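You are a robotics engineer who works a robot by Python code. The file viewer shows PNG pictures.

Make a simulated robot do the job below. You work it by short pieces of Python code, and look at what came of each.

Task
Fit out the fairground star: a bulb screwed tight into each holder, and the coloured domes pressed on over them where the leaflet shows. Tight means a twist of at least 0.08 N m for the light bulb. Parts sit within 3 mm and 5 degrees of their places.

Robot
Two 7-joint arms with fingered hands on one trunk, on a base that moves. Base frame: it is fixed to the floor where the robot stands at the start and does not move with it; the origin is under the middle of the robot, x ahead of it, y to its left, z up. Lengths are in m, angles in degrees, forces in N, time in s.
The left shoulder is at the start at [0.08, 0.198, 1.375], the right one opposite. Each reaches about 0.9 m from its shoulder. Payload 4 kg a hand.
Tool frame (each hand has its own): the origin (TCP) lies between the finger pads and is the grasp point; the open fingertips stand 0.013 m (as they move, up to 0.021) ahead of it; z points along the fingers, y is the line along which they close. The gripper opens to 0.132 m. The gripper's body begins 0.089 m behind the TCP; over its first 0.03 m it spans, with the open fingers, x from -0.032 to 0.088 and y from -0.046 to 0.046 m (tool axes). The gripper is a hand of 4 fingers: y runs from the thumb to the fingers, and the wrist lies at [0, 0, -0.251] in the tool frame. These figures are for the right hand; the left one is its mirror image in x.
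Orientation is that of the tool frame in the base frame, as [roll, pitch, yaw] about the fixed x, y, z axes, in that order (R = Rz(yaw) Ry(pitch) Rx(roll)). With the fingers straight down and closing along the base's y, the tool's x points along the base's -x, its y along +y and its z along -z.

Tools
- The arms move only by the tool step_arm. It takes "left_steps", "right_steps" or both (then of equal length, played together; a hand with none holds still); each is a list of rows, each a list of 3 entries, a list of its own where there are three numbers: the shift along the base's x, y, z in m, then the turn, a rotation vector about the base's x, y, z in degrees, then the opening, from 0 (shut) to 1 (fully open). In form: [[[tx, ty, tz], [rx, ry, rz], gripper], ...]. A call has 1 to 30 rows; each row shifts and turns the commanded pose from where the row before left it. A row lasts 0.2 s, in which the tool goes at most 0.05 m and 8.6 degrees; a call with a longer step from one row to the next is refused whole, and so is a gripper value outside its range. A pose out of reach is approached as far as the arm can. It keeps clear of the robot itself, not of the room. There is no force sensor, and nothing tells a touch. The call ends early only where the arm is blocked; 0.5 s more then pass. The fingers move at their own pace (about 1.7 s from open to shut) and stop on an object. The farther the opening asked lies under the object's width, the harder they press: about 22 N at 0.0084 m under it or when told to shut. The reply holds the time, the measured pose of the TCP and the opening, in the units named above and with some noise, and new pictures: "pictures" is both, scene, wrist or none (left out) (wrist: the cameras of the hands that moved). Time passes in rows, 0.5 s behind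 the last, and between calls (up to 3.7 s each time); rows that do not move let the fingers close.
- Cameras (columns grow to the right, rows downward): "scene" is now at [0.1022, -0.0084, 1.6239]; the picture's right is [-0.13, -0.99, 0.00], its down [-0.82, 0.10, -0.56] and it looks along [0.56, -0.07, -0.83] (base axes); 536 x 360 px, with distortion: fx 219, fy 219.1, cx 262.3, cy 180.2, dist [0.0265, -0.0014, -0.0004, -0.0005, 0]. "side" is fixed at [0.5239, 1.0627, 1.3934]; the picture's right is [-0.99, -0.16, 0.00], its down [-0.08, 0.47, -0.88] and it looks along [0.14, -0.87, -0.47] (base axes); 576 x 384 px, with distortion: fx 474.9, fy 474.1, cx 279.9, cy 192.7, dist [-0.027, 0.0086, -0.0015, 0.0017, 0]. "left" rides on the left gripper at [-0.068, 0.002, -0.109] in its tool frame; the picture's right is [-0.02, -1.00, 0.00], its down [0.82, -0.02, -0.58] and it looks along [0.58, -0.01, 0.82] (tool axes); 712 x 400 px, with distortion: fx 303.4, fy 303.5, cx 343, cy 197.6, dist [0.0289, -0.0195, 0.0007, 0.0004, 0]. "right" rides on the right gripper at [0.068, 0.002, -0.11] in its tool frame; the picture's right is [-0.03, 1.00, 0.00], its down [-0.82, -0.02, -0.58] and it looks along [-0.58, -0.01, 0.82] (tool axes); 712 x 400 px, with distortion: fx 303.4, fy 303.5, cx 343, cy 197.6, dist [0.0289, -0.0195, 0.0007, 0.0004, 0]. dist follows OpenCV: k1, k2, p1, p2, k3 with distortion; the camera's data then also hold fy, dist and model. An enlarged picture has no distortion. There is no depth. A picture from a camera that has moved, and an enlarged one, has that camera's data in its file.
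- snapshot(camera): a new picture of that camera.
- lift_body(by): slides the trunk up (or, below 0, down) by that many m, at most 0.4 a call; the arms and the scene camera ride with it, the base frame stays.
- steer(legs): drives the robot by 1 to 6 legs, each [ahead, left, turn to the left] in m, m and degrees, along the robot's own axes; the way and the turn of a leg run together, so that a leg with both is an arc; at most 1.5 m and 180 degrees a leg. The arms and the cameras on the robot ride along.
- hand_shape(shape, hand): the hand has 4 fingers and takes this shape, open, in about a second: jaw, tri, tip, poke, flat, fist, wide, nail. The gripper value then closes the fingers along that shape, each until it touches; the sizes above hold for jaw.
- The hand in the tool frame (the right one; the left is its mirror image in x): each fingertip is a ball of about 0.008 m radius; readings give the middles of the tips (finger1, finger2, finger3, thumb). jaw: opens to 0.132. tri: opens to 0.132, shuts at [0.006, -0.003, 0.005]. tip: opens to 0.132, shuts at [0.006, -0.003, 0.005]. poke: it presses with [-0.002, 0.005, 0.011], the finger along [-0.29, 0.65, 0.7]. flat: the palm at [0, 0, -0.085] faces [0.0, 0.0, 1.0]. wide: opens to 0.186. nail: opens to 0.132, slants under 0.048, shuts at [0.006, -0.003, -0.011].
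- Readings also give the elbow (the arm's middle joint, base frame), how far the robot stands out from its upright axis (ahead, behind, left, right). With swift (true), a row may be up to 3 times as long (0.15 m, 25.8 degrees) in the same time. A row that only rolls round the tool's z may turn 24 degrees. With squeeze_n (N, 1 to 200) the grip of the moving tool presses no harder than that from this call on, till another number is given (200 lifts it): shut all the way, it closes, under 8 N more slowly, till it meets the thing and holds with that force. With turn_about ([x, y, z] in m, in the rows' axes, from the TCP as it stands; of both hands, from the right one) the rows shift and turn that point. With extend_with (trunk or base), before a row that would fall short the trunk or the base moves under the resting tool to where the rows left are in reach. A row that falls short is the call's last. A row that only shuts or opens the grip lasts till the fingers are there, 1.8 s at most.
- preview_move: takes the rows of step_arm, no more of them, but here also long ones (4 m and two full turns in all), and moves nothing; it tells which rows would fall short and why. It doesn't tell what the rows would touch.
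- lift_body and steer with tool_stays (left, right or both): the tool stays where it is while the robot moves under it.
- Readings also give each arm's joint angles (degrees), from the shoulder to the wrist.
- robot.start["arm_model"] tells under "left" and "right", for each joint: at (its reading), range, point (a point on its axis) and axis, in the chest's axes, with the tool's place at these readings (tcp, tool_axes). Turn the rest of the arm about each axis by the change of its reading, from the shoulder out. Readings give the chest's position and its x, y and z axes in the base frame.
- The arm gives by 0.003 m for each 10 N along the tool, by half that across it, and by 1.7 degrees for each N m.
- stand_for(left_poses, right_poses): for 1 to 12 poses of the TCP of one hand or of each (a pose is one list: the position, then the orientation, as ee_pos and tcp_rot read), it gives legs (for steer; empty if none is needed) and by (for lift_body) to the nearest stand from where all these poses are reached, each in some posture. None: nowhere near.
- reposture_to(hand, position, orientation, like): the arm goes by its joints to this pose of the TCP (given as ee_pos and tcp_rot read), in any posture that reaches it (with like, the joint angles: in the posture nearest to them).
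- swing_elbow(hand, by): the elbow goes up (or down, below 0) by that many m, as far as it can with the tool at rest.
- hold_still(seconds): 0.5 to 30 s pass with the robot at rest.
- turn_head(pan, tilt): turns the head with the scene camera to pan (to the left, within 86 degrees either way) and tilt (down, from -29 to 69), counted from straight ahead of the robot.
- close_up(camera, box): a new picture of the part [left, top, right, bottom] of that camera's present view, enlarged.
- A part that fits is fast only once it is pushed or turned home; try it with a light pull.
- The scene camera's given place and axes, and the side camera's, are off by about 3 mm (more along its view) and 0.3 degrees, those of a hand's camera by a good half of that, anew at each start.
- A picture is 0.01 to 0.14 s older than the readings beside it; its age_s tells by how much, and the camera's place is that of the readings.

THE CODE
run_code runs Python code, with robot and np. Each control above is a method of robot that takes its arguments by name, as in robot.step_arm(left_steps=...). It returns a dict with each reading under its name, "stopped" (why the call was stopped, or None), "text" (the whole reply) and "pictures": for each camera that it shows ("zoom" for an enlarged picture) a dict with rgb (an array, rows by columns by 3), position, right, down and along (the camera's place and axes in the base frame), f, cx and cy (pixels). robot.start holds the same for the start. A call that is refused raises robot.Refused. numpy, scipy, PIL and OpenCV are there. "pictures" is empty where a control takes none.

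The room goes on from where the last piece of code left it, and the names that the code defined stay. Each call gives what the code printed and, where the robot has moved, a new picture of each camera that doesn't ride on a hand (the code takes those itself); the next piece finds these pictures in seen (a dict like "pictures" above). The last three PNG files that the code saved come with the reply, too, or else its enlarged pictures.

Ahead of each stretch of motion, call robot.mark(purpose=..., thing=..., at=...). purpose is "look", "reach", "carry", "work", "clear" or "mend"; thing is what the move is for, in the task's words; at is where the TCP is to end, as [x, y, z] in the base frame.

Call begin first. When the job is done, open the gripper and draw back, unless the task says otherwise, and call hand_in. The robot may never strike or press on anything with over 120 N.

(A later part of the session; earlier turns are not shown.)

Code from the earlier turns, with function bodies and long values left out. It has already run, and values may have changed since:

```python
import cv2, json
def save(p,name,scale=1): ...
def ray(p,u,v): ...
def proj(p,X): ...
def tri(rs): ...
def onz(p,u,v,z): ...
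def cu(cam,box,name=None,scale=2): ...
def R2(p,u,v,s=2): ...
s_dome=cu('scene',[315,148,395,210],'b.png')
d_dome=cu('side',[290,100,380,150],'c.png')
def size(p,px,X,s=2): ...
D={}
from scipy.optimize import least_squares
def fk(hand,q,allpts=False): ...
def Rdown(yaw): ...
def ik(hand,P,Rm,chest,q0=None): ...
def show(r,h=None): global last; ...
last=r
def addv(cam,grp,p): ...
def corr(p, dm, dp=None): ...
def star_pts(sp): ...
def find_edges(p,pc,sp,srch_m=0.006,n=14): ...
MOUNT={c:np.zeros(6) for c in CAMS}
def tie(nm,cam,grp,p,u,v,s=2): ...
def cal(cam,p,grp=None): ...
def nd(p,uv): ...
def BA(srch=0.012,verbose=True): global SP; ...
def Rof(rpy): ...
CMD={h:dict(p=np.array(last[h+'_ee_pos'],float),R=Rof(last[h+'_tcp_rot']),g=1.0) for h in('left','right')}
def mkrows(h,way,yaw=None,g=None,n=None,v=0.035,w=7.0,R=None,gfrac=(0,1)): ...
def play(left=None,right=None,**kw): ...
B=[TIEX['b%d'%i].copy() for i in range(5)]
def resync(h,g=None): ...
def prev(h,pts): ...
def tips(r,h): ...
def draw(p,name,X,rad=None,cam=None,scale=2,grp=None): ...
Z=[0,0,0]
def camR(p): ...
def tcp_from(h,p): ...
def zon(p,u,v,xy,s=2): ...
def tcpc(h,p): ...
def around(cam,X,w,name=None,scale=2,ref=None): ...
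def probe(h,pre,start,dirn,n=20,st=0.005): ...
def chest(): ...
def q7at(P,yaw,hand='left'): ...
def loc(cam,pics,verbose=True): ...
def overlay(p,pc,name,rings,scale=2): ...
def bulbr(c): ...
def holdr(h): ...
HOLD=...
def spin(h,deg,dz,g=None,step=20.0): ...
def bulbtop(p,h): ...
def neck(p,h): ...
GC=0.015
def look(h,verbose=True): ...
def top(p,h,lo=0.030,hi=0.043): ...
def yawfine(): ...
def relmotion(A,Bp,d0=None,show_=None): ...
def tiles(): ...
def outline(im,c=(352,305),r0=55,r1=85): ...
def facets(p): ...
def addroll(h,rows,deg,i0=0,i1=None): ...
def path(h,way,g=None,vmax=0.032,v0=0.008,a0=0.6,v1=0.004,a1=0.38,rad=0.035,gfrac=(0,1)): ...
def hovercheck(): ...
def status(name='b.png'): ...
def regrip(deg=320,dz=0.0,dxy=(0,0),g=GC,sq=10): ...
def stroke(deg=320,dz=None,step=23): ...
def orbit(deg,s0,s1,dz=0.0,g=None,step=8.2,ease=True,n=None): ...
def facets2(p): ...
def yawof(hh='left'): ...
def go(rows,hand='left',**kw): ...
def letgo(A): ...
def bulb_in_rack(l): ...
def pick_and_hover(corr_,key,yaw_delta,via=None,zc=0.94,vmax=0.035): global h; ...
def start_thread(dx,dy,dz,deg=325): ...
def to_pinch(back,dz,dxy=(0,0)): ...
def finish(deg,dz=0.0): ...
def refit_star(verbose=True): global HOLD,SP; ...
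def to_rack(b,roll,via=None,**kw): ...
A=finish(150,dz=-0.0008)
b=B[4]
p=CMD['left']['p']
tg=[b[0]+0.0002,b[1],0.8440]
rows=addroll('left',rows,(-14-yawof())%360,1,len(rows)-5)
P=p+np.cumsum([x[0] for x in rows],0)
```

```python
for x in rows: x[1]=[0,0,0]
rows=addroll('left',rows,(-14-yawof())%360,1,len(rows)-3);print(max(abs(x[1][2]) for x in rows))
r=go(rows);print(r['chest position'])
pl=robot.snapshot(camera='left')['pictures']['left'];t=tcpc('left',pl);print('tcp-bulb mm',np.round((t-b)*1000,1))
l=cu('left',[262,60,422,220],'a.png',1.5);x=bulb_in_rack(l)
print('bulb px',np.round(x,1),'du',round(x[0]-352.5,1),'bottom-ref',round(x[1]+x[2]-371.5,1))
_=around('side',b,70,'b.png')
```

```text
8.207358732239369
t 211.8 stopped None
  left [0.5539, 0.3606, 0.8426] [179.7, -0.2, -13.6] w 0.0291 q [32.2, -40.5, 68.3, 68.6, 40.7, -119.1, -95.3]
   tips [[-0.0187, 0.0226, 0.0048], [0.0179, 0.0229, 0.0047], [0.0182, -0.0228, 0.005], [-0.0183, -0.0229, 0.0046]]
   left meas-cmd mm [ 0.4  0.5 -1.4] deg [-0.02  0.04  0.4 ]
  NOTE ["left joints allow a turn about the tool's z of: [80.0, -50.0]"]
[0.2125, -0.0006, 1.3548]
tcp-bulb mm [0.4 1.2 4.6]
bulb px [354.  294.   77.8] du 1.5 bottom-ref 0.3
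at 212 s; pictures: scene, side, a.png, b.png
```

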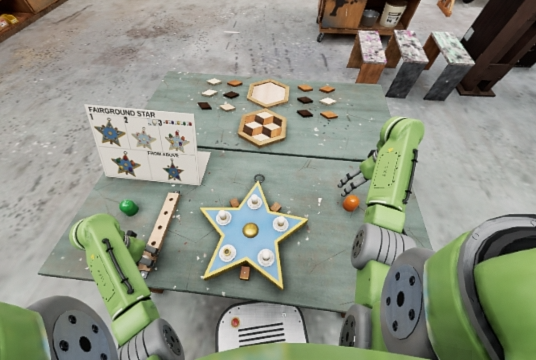

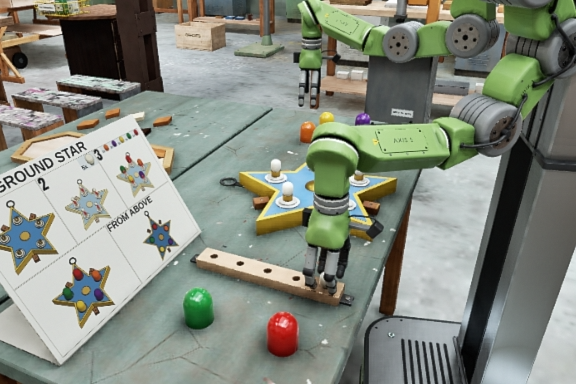

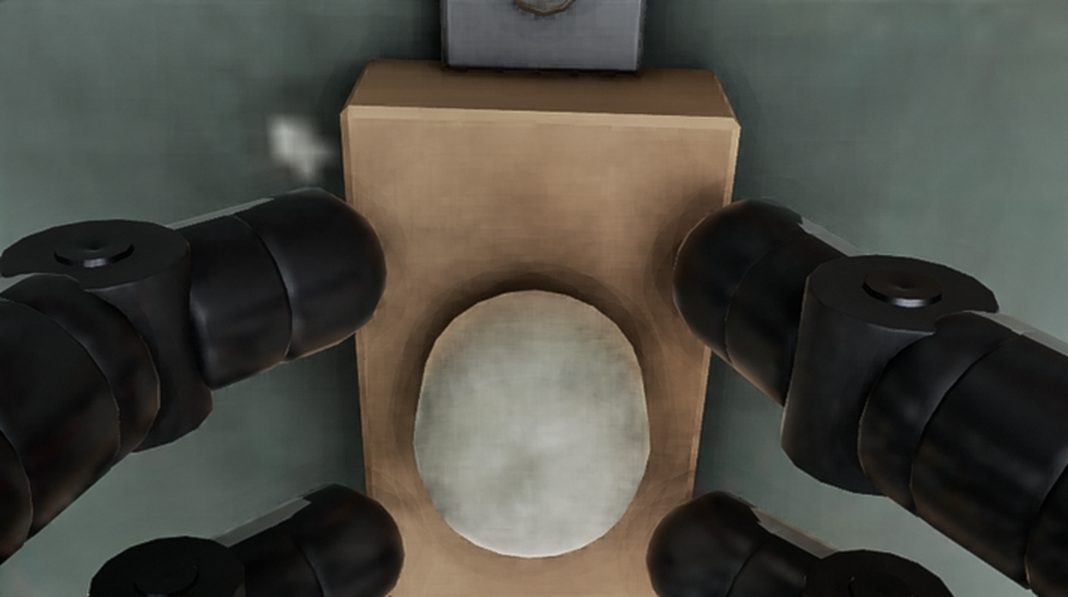

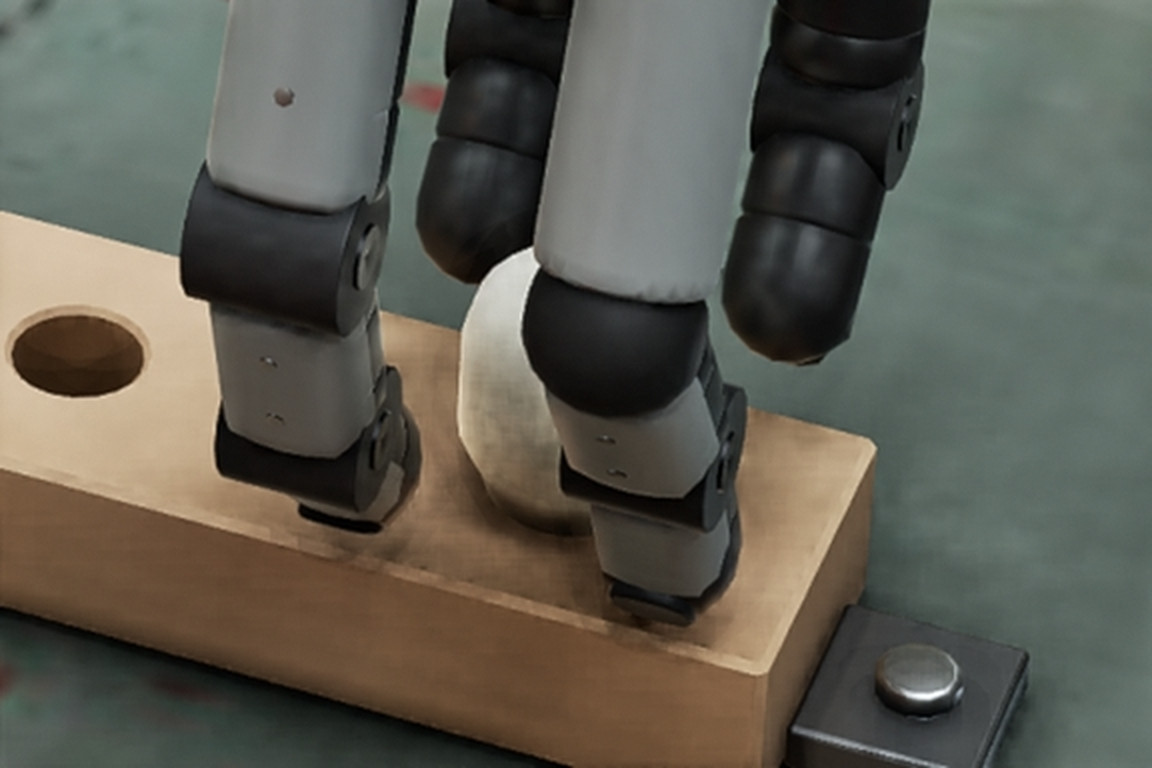

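```python
h=HOLD['yellow'];p=CMD['left']['p']
def carry_rows():
    p=CMD['left']['p']
    rows=path('left',[[p[0],p[1],0.882],[0.645,0.32,0.90],[0.645,0.16,0.935],[h[0],h[1],0.935],[h[0],h[1],0.9035]],vmax=0.032,v0=0.006,a0=0.3,v1=0.005,a1=0.35,rad=0.05)
    return addroll('left',rows,190,8,len(rows)-1)
rows=carry_rows();print(len(rows),max(abs(x[1][2]) for x in rows));print(np.round(p+np.cumsum([x[0] for x in rows],0),3)[:10])
t=robot.preview_move(left_steps=rows+[[[0,0,-0.012],Z,0.1],[Z,[0,0,-162],0.1],[Z,[0,0,-163],0.1]])['text'].split('\n')[0];print(t)
if t.startswith('every'):
    play([[[0,0.0002,0],Z,0.1],[Z,Z,GC]],squeeze_n=10)
    l=cu('left',[262,60,422,220]);print('gripped',facets(l))
    robot.mark(purpose='carry',thing='light bulb',at=[float(h[0]),float(h[1]),0.895])
    r=go(carry_rows(),swift=True);print(r['chest position'])
    t=hovercheck()
```

```text
20 19.65478324006349
[[0.553 0.36  0.85 ]
 [0.553 0.36  0.858]
 [0.554 0.36  0.868]
 [0.559 0.358 0.879]
 [0.573 0.352 0.886]
 [0.593 0.343 0.89 ]
 [0.618 0.329 0.895]
 [0.637 0.306 0.902]
 [0.645 0.276 0.91 ]
 [0.645 0.245 0.916]]
every row is in reach
t 213.5 stopped None
  left [0.5539, 0.3606, 0.8426] [179.7, -0.2, -13.6] w 0.0 q [32.2, -40.5, 68.3, 68.6, 40.7, -119.1, -95.3]
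   tips [[-0.0184, 0.0065, 0.0051], [0.0179, 0.0061, 0.0045], [0.0184, -0.0055, 0.0042], [-0.0194, -0.0051, 0.0044]]
   left meas-cmd mm [ 0.4  0.3 -1.4] deg [-0.02  0.04  0.4 ]
  NOTE ["left joints allow a turn about the tool's z of: [80.0, -20.0]"]
gripped (array([346.6502, 294.6017,  81.0559]), np.float64(-1.939354483254018), np.float64(0.08522398338784788))
t 217.9 stopped None
  left [0.5351, 0.0821, 0.9018] [-180.0, 0.1, 176.5] w 0.0 q [-25.3, -65.6, 95.3, 66.8, 40.2, -118.8, 152.1]
   tips [[-0.0184, 0.0065, 0.0051], [0.0179, 0.0061, 0.0045], [0.0184, -0.0055, 0.0042], [-0.0191, -0.0046, 0.0054]]
   left meas-cmd mm [-0.1 -0.6 -1.7] deg [0.31 0.07 0.5 ]
  NOTE ["left joints allow a turn about the tool's z of: [350.0, -20.0]"]
[0.2133, -0.0005, 1.3519]
vis tcp rel holder mm [-0.4 -1.9 39.4] dev vis [0.21 0.11 0.72] dev reading [ 0.27 -0.01  0.66]
(array([345.9012, 294.3094,  81.2324]), np.float64(-2.376835137147341), np.float64(0.0829566786857807)) [(-6.7, 19), (-1.0, 4), (3.95, 18), (4.7, 4), (5.5, 15), (8.05, 15), (10.9, 10), (14.9, 21)] (51.9, 11)
at 218 s; pictures: scene, side, b.png, a.png
```

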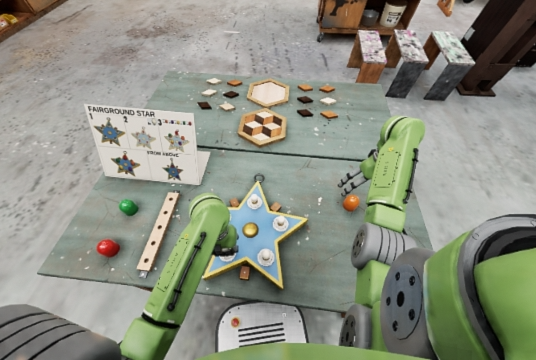

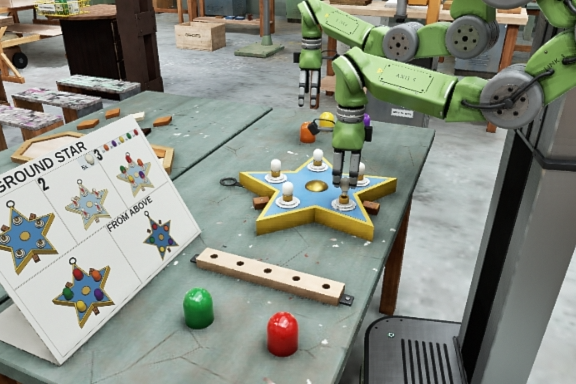

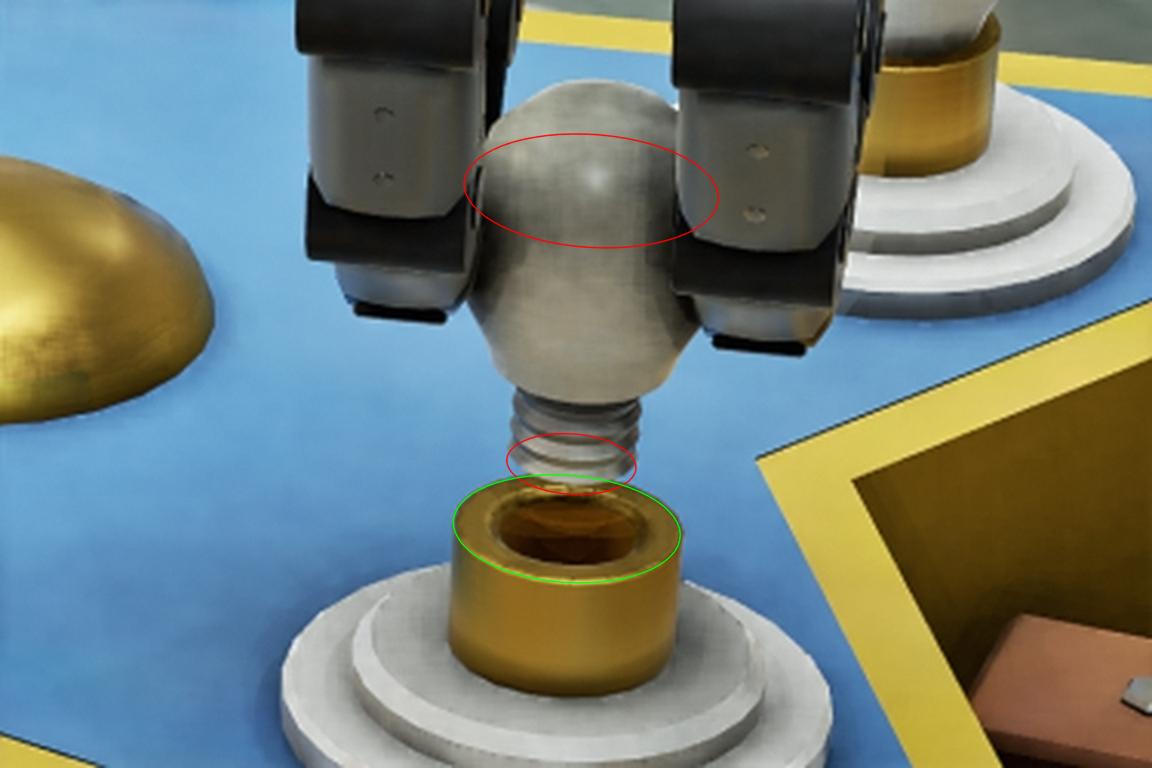

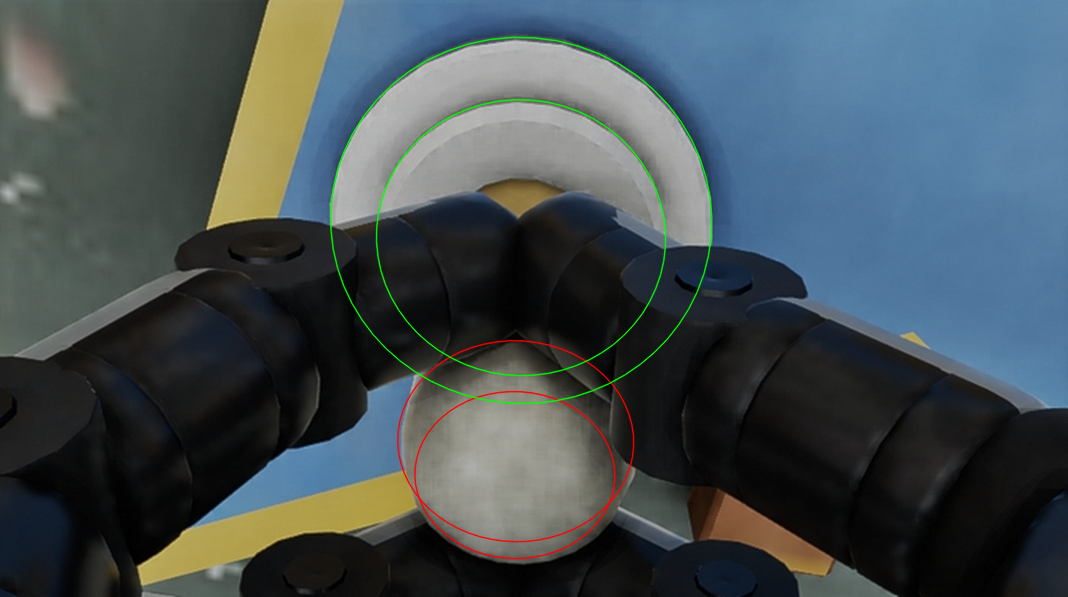

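```python
start_thread(0.0003,0.0009,-0.0100)
t=status()
```

```text
t 222.5 stopped None
  left [0.5362, 0.0823, 0.8901] [180.0, -0.2, -148.3] w 0.0 q [-24.9, -36.8, 49.8, 98.6, 58.5, -145.7, -154.8]
   tips [[-0.0184, 0.0065, 0.0051], [0.0184, 0.0056, 0.0057], [0.0184, -0.0055, 0.0042], [-0.0191, -0.0046, 0.0054]]
   left meas-cmd mm [ 0.7 -1.3 -1. ] deg [0.22 0.34 0.7 ]
  NOTE ["left joints allow a turn about the tool's z of: [30.0, -340.0]"]
vis tcp rel holder mm [ 0.8 -0.5 26.2] dev vis [0.24 0.34 0.82] dev reading [0.27 0.3  0.88]
neck [(-6.6, 17), (-4.35, 8), (-2.85, 12), (-0.1, 4), (1.25, 19)] top (33.3, 6) bulb px [350.6 294.6  81.3] facet phase -7.3 0.096
at 223 s; pictures: scene, side, b.png
```

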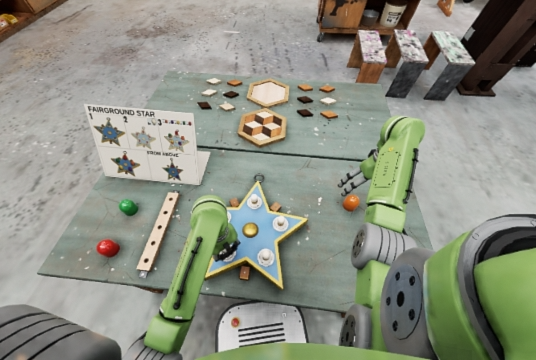

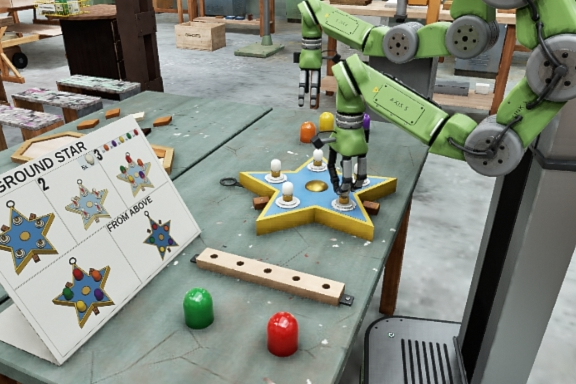

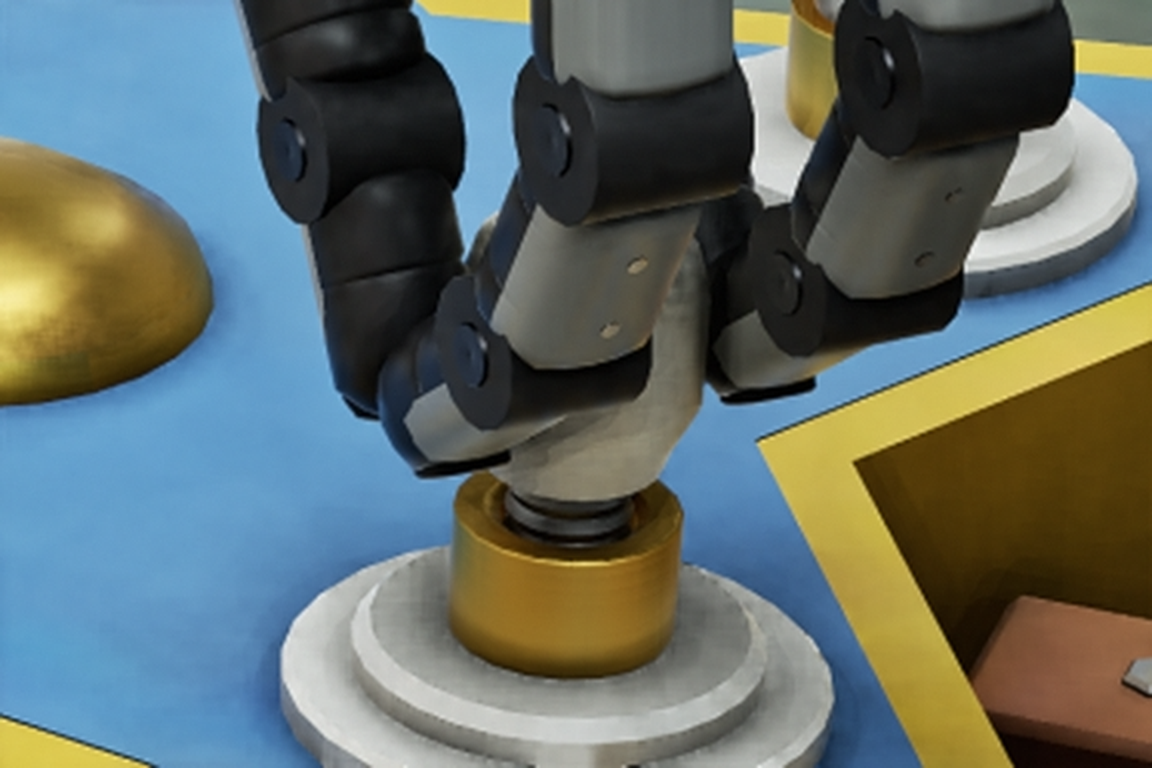

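```python
regrip(315,dz=0.0006,dxy=(-0.0004,0.0001));stroke(325,step=23.4);t=status('a.png')
regrip(325,dz=0.0004);stroke(325,step=23.4);t=status()
```

```text
t 228.3 stopped None
  left [0.5359, 0.0836, 0.8907] [-179.9, 0.2, 166.6] w 0.0 q [-24.9, -66.5, 96.2, 64.0, 37.8, -114.4, 139.5]
   tips [[-0.0182, 0.0053, 0.0051], [0.0184, 0.0056, 0.0057], [0.0177, -0.0064, 0.0054], [-0.0193, -0.0056, 0.005]]
   left meas-cmd mm [ 0.8 -0.1 -1. ] deg [ 0.18 -0.    0.6 ]
  NOTE ["left joints allow a turn about the tool's z of: [340.0, -30.0]"]
t 231.8 stopped None
  left [0.536, 0.083, 0.8878] [-179.8, 0.1, -158.5] w 0.0 q [-25.0, -38.9, 52.5, 96.7, 55.7, -142.3, -167.8]
   tips [[-0.0182, 0.0053, 0.0051], [0.0184, 0.0056, 0.0057], [0.0177, -0.0064, 0.0054], [-0.0193, -0.0056, 0.005]]
   left meas-cmd mm [ 0.9 -0.7 -1.4] deg [0.17 0.   0.5 ]
  NOTE ["left joints allow a turn about the tool's z of: [20.0, -350.0]"]
vis tcp rel holder mm [ 0.5 -0.4 23.8] dev vis [0.27 0.01 0.6 ] dev reading [0.32 0.06 0.54]
neck [(-6.55, 18), (-4.25, 7), (-1.2, 21)] top (32.95, 5) bulb px [352.2 294.8  81.1] facet phase -1.1 0.084
t 237.3 stopped None
  left [0.536, 0.0831, 0.8873] [179.9, 0.0, 166.4] w 0.0 q [-25.1, -66.2, 96.3, 63.1, 37.4, -113.9, 139.2]
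   tips [[-0.0177, 0.0086, 0.0045], [0.0176, 0.0066, 0.0049], [0.0177, -0.0064, 0.0054], [-0.0193, -0.005, 0.0058]]
   left meas-cmd mm [ 0.9 -0.6 -2.3] deg [0.42 0.14 0.4 ]
  NOTE ["left joints allow a turn about the tool's z of: [340.0, -30.0]"]
t 240.8 stopped None
  left [0.5364, 0.0826, 0.8837] [-179.8, -0.1, -158.8] w 0.0 q [-24.8, -39.2, 52.8, 95.9, 54.9, -140.9, -169.2]
   tips [[-0.0183, 0.0069, 0.0063], [0.0179, 0.0067, 0.0051], [0.0174, -0.0047, 0.0049], [-0.0189, -0.0038, 0.0053]]
   left meas-cmd mm [ 1.3 -1.1 -3.5] deg [0.1  0.19 0.2 ]
  NOTE ["left joints allow a turn about the tool's z of: [20.0, -350.0]"]
vis tcp rel holder mm [ 0.4 -0.6 20.3] dev vis [0.17 0.25 0.7 ] dev reading [0.02 0.13 0.28]
neck [(-6.6, 16), (-3.65, 8), (-2.35, 4), (12.9, 8)] top (42.15, 3) bulb px [351.6 295.9  81.9] facet phase 4.0 0.094
at 241 s; pictures: scene, side, a.png, b.png
```

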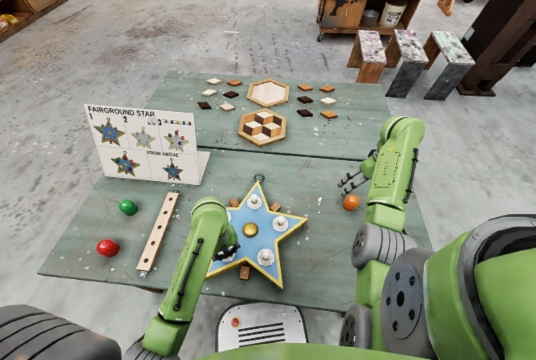

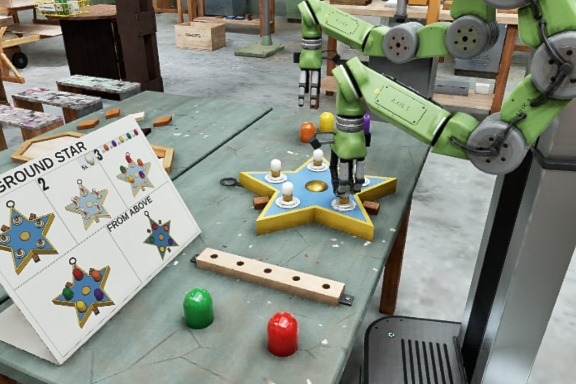

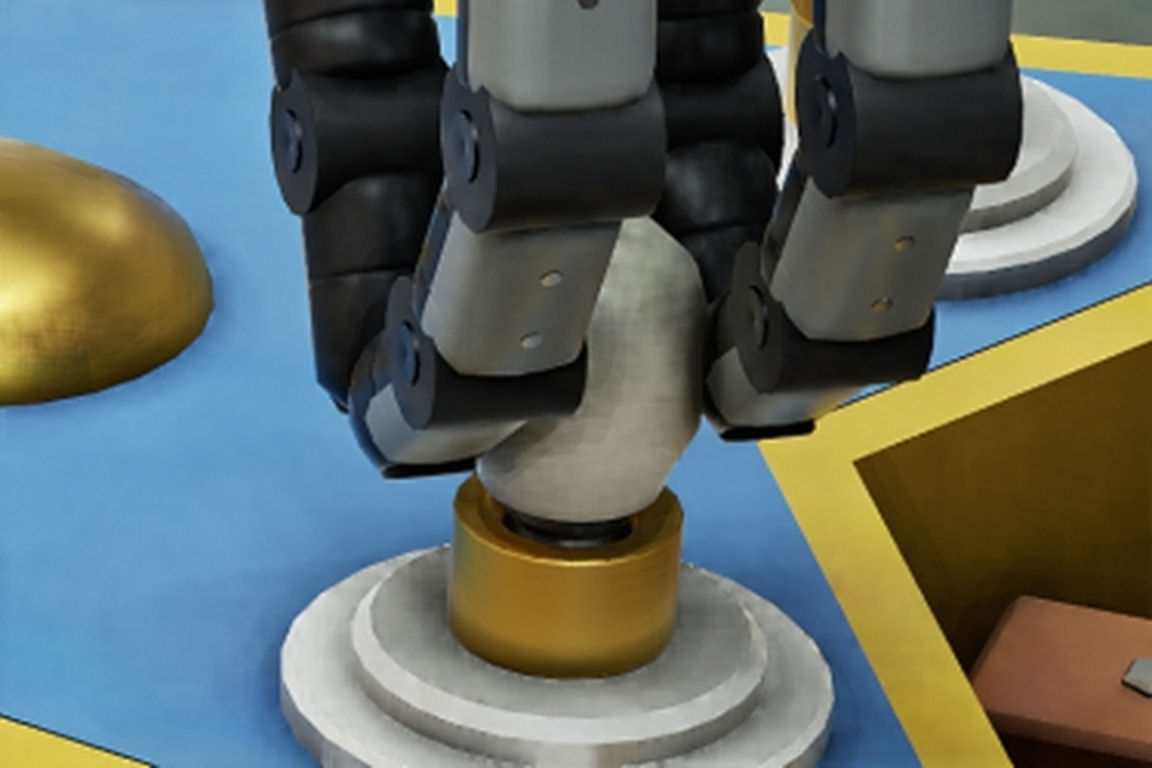

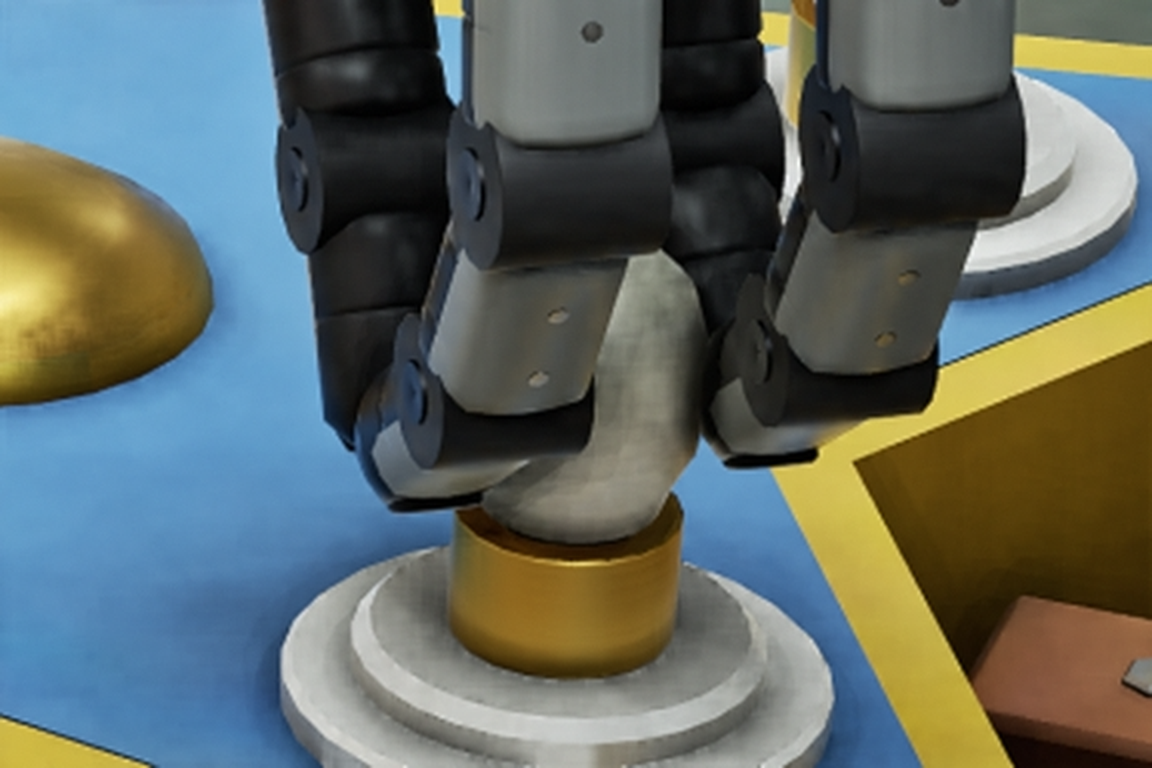

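```python
to_pinch(182,0.0022,(-0.0002,0.0))
A=finish(158,dz=-0.0008)
letgo(A)
```

```text
t 245.5 stopped None
  left [0.5519, 0.0894, 0.8864] [179.6, -0.1, 23.4] w 0.0187 q [-22.1, -54.7, 82.0, 72.2, 42.8, -123.0, -1.7]
   tips [[-0.0187, 0.0209, 0.0054], [0.0181, 0.0109, 0.0047], [0.018, -0.0113, 0.0047], [-0.0178, -0.02, 0.0051]]
   left meas-cmd mm [ 0.4 -1.4 -3. ] deg [-0.08  0.01  0.4 ]
  NOTE ["left joints allow a turn about the tool's z of: [200.0, -170.0]"]
vis tcp rel holder mm [15.8  8.3 22.6] dev vis [-0.05 -0.    0.58] dev reading [-0.09  0.17  0.51]
t 250.2 stopped None
  left [0.525, 0.073, 0.8859] [179.4, 0.0, -134.0] w 0.0137 q [-28.4, -44.8, 60.8, 91.2, 51.8, -137.4, -143.5]
   tips [[-0.0184, 0.0167, 0.0037], [0.0176, 0.0054, 0.0038], [0.0178, -0.0052, 0.0035], [-0.0203, -0.0173, 0.0045]]
   left meas-cmd mm [ 2.8  2.  -2.7] deg [0.28 0.09 1.  ]
  NOTE ["left joints allow a turn about the tool's z of: [50.0, -330.0]"]
vis tcp rel holder mm [-9.6 -9.6 22.1] dev vis [0.21 0.12 1.05] dev reading [0.22 0.01 1.  ]
held (33.15, 8) [(-6.6, 16), (-4.6, 7), (-1.85, 6)]
t 251.6 stopped None
  left [0.522, 0.0703, 0.8856] [179.5, 0.1, -134.4] w 0.0397 q [-28.8, -44.9, 61.0, 91.2, 52.0, -137.6, -143.5]
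   tips [[-0.0181, 0.0274, 0.0057], [0.0178, 0.0271, 0.0067], [0.0174, -0.0281, 0.005], [-0.019, -0.0278, 0.0052]]
   left meas-cmd mm [-0.2 -0.7 -3. ] deg [ 0.28 -0.05  0.6 ]
  NOTE ["left joints allow a turn about the tool's z of: [50.0, -330.0]"]
n 176 shift mm [-2.01 -2.75  0.85] rot deg [ 0.083 -0.09  -0.671] sd [0.03  0.025 0.015] med res 2.4997701825202334
vis tcp rel holder mm [-12.1 -12.1  22.7] dev vis [0.23 0.17 0.55] dev reading [ 0.29 -0.13  0.69]
free (33.1, 19) [(-6.6, 17), (-4.65, 7), (-1.8, 7)]
at 252 s; pictures: scene, side, c.png, a.png, b.png
```

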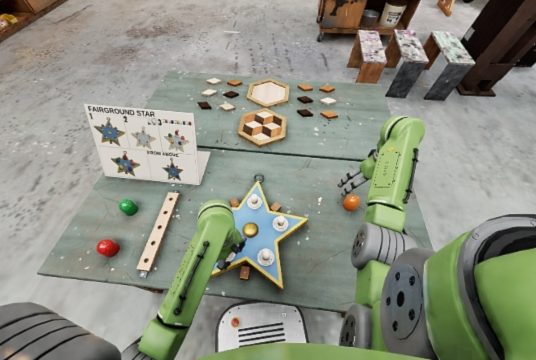

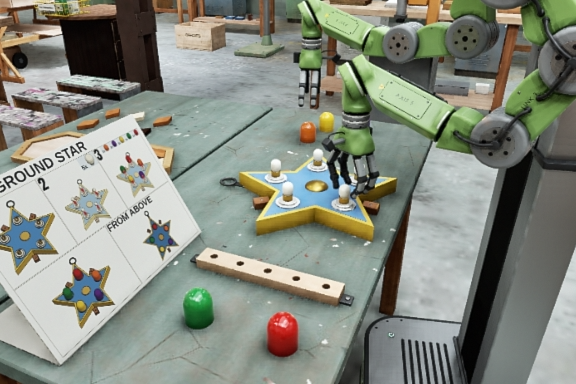

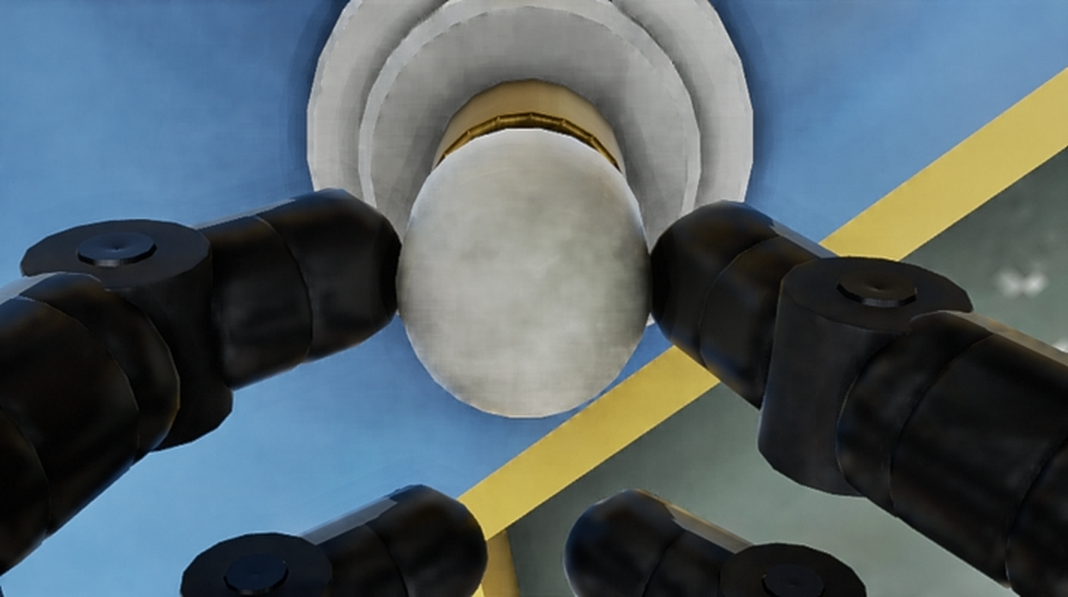

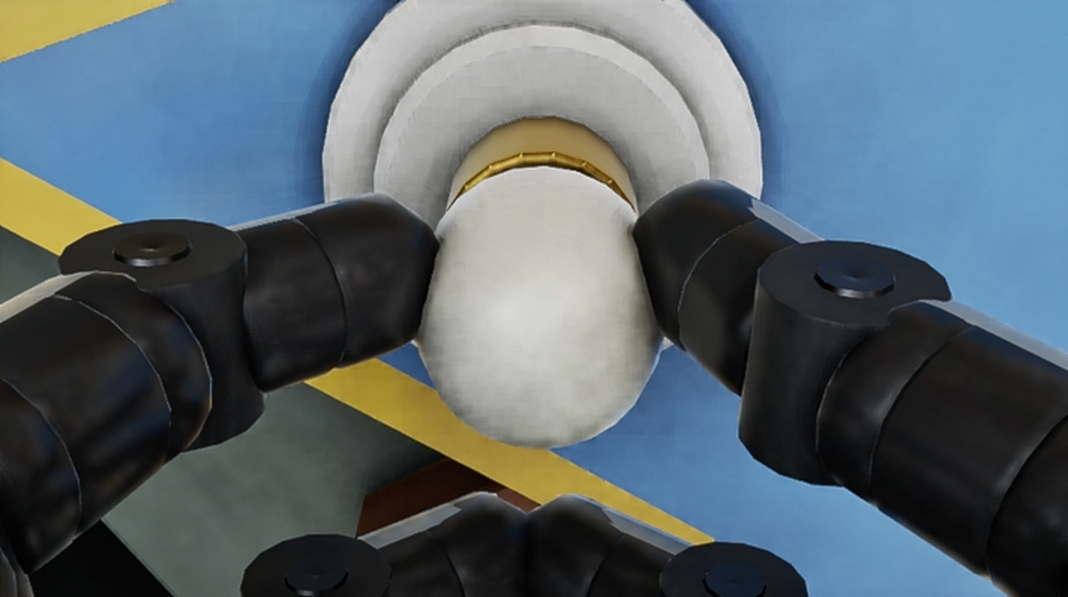

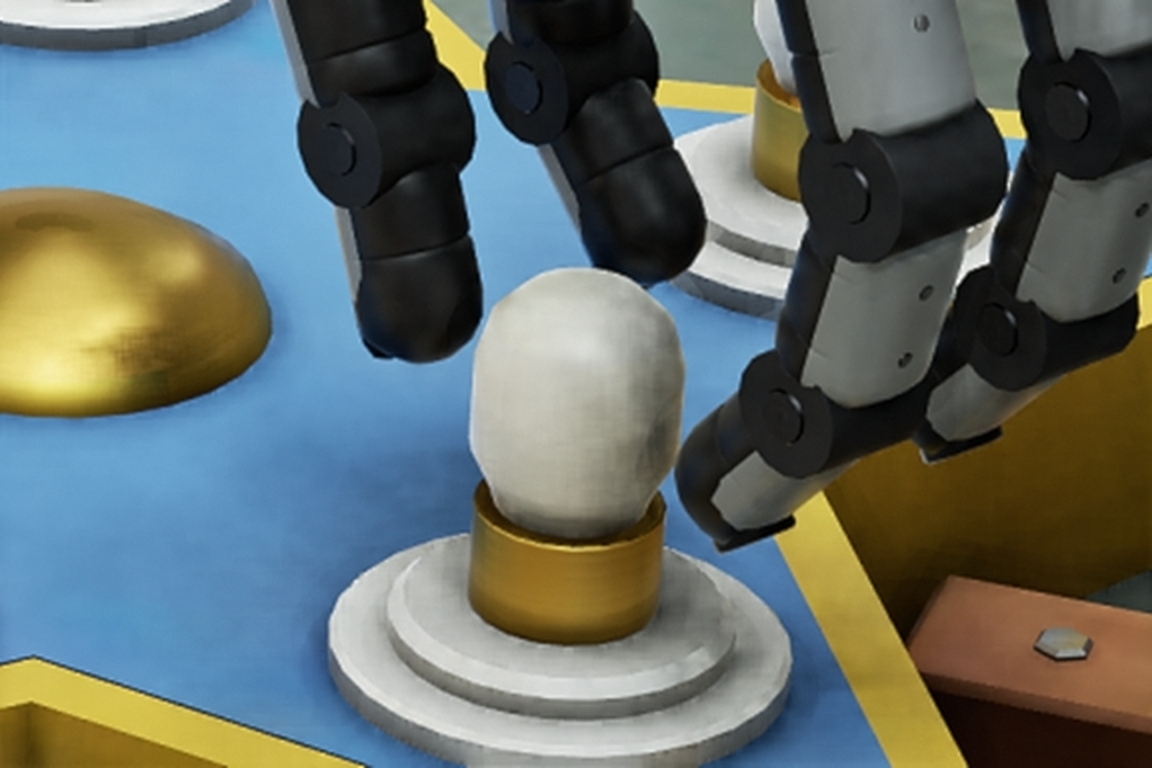

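```python
HUE={'red':(178,9),'green':(67,14),'orange':(11,7),'yellow':(26,7),'purple':(137,14)}
ZT=0.8023
def dome_contour(p,pc,key,X,smin=120):
    rgb=np.asarray(p['rgb']).astype(np.uint8);hsv=cv2.cvtColor(rgb,cv2.COLOR_RGB2HSV).astype(int)
    dh=np.abs((hsv[...,0]-HUE[key][0]+90)%180-90);m=((dh<=HUE[key][1])&(hsv[...,1]>smin)&(hsv[...,2]>25)).astype(np.uint8)
    m=cv2.morphologyEx(m,cv2.MORPH_OPEN,np.ones((3,3),np.uint8))
    cs,_=cv2.findContours(m,cv2.RETR_EXTERNAL,cv2.CHAIN_APPROX_NONE)
    if not cs: return None
    c=max(cs,key=cv2.contourArea);hull=cv2.convexHull(c)
    P=c[:,0].astype(float);keep=np.array([abs(cv2.pointPolygonTest(hull,(float(x),float(y)),True))<1.0 for x,y in P])
    keep&=(P[:,0]>2)&(P[:,1]>2)&(P[:,0]<rgb.shape[1]-3)&(P[:,1]<rgb.shape[0]-3)
    return P[keep][::3]
def caps_res(o,d,c,R,zb):
    # distance of rays from a vertical capsule with sphere centre c, rim at zb
    w=c[:2]-o[:2];t=(d[:,:2]@w)/(d[:,:2]**2).sum(1);z=o[2]+t*d[:,2];dl=np.linalg.norm(t[:,None]*d[:,:2]-w,axis=1)
    ds=np.linalg.norm(np.cross(c-o,d),axis=1);tz=((c-o)@d.T)*d[:,2]+o[2]
    tb=(zb-o[2])/d[:,2];db=np.linalg.norm(tb[:,None]*d[:,:2]-w,axis=1)
    return np.where(z>c[2],ds-R,np.where(z>zb,dl-R,(db-R)*np.abs(d[:,2])**0.5))
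def rays(pc,P): return np.array(pc['position']),np.array([ray(pc,u,v)[1] for u,v in P])
sfull=robot.snapshot(camera='scene')['pictures']['scene'];dsc=loc('scene',[cu('scene',[190,175,320,295])])
OBS={k:[] for k in D}
for k in D:
    for cam,w in(('side',75),('scene',50)):
        p=around(cam,D[k]-[0,0,0.008],w,ref=sfull if cam=='scene' else None);pc=corr(p,MOUNT[cam],dsc if cam=='scene' else None)
        OBS[k].append((cam,p,pc))
OBS['orange'][0]=('side',d_dome,cal('side',d_dome));OBS['yellow'][0]=('side',d_dome,cal('side',d_dome));OBS['purple'][0]=('side',d_dome,cal('side',d_dome))
for k,n_ in(('orange',0),('yellow',1),('purple',2)): OBS[k].append(('scene',s_dome,cal('scene',s_dome,'s0')))
DOME={};DF={}
for k in D:
    RS=[]
    for cam,p,pc in OBS[k]:
        P=dome_contour(p,pc,k,D[k])
        if P is None or len(P)<20: continue
        o,d=rays(pc,P);e=caps_res(o,d,D[k],0.0255,ZT)
        if np.median(np.abs(e))<0.006: RS.append((o,d))
    s=least_squares(lambda x:np.concatenate([caps_res(o,d,x[:3],x[3],ZT) for o,d in RS])/0.0003,[*D[k],0.0255],loss='cauchy',x_scale=0.001)
    DOME[k]=s.x[:3];print(k,len(RS),s.x,'med',round(0.3*np.median(np.abs(s.fun)),2))
pr=robot.snapshot(camera='right')['pictures']['right'];save(pr,'a.png',1.5);print(tcpc('right',pr),last['right_ee_pos'],last['right_joint angles'],last['chest position'])
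d=around('side',HOLD['green']+[0,0,0.0],45);hh=HOLD['green']
overlay(d,cal('side',d),'b.png',[([hh[0],hh[1],0.8522],.0195,(255,0,0)),([hh[0],hh[1],0.8505],.0215,(0,255,0)),([hh[0],hh[1],0.8478],.0215,(0,0,255)),([hh[0],hh[1],0.8422],.0288,(255,0,0))],2)
```

```text
loc scene n 127 rms mm 0.04 [ 0.34  0.31 -1.2 ] [0.   0.   0.02]
orange 3 [ 0.6733 -0.4106  0.8394  0.0255] med 0.28
yellow 2 [ 0.6207 -0.5194  0.8401  0.0249] med 0.25
purple 2 [ 0.4971 -0.5265  0.8405  0.0242] med 0.36
green 2 [0.7677 0.46   0.8394 0.025 ] med 0.26
red 2 [0.6134 0.496  0.8398 0.0255] med 0.19
[ 0.6716 -0.4121  0.9506] [0.6721, -0.4106, 0.9523] [29.0, -12.1, 78.1, 40.3, 129.6, 135.1, 10.6] [0.213, -0.0007, 1.3523]
at 252 s; pictures: a.png, b.png
```

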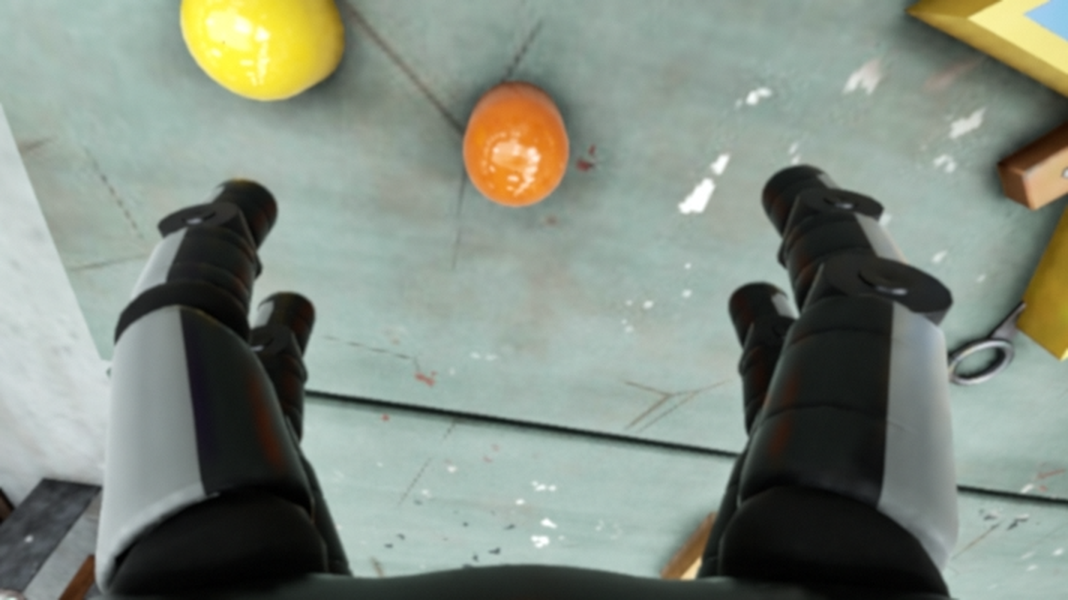

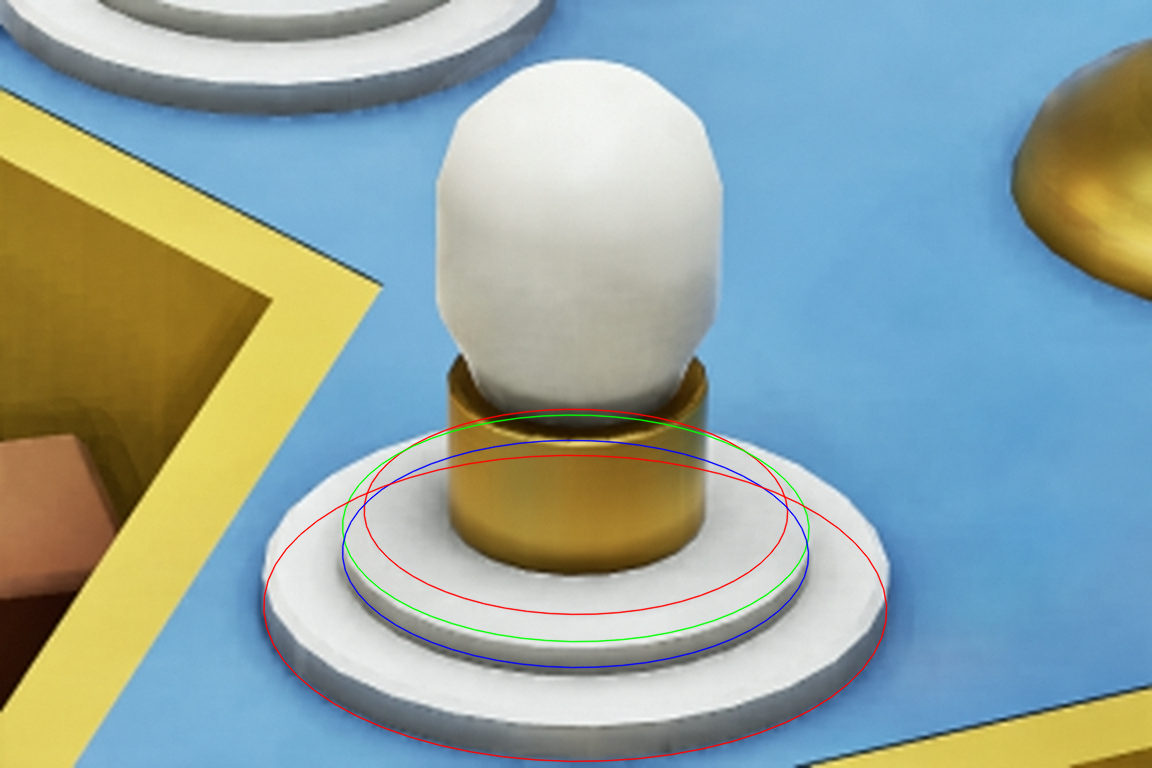

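```python
ZG=0.8345;GD=0.47
print(CMD['right']['p'],CMD['right']['R'].as_euler('xyz',degrees=True),CMD['left']['p']-HOLD['yellow'])
CMD['right']['p']=np.array([0.6730,-0.4105,0.9515])
def both(lr,rr,**kw):
    n=max(len(lr),len(rr));lr=lr+[[Z,Z,lr[-1][2]]]*(n-len(lr));rr=rr+[[Z,Z,rr[-1][2]]]*(n-len(rr))
    t=robot.preview_move(left_steps=lr,right_steps=rr)['text']
    if not t.startswith('every'): raise RuntimeError(t)
    r=play(lr,rr,**kw)
    if r['stopped'] or 'short' in r['text']: raise RuntimeError(r['text'])
    return r
p=CMD['left']['p'];g_=DOME['green'];o_=DOME['orange']
lr=path('left',[[p[0],p[1],0.94],[0.645,0.16,0.94],[g_[0],g_[1],0.915],[g_[0],g_[1],ZG]],g=GD,gfrac=(0.2,0.6),vmax=0.04,rad=0.04)
lr=addroll('left',lr,-45-yawof(),1,len(lr)-3);print(len(lr),max(abs(x[1][2]) for x in lr))
rr=path('right',[[o_[0],o_[1],ZG]],g=GD,gfrac=(0,0.5),vmax=0.012,v0=0.004,v1=0.003);print(len(rr))
rr=[[Z,Z,1.0]]*(len(lr)-len(rr))+rr
robot.mark(purpose='reach',thing='orange dome',at=[float(o_[0]),float(o_[1]),ZG])
r=both(lr,rr);print(r['chest position'])
def handview(hand,name,box=[200,20,490,300]):
    p=cu(hand,box);print(hand,'tcp cam',tcpc(hand,p));return p
vl=handview('left','a.png');vr=handview('right','b.png')
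draw(vl,'a.png',list(tips(r,'left'))+[DOME['green']],[.0075]*4+[.0255],'left',1.5)
draw(vr,'b.png',list(tips(r,'right'))+[DOME['orange']],[.0075]*4+[.0255],'right',1.5)
```

```text
[ 0.674 -0.409  0.95 ] [ 180.    0. -180.] [-0.013  -0.0117  0.0231]
20 6.136223377688916
12
t 256.7 stopped None
  left [0.7696, 0.4602, 0.8306] [179.7, 0.8, -44.4] w 0.0614 q [28.8, 30.3, 24.8, 30.0, 31.7, -103.1, -130.9]
   tips [[-0.0184, 0.0392, 0.0053], [0.0181, 0.039, 0.0056], [0.0179, -0.0382, 0.0049], [-0.019, -0.0393, 0.005]]
  right [0.672, -0.4089, 0.8357] [-180.0, -0.1, 179.8] w 0.0618 q [29.1, -7.5, 56.7, 43.4, 142.9, 113.1, 23.7]
   tips [[0.0183, 0.0391, 0.0046], [-0.0181, 0.0387, 0.0048], [-0.0182, -0.0393, 0.0052], [0.0172, -0.0385, 0.0044]]
   left meas-cmd mm [ 1.9  0.2 -3.9] deg [0.21 0.45 0.6 ]
   right meas-cmd mm [-1.3  1.7  1.2] deg [ 0.   0.1 -0.2]
  NOTE ["left joints allow a turn about the tool's z of: [40.0, -310.0]", "right joints allow a turn about the tool's z of: [150.0, -200.0]"]
[0.2131, 0.0008, 1.3594]
left tcp cam [0.7688 0.4609 0.8326]
right tcp cam [ 0.6719 -0.4105  0.834 ]
at 257 s; pictures: scene, side, a.png, b.png
```

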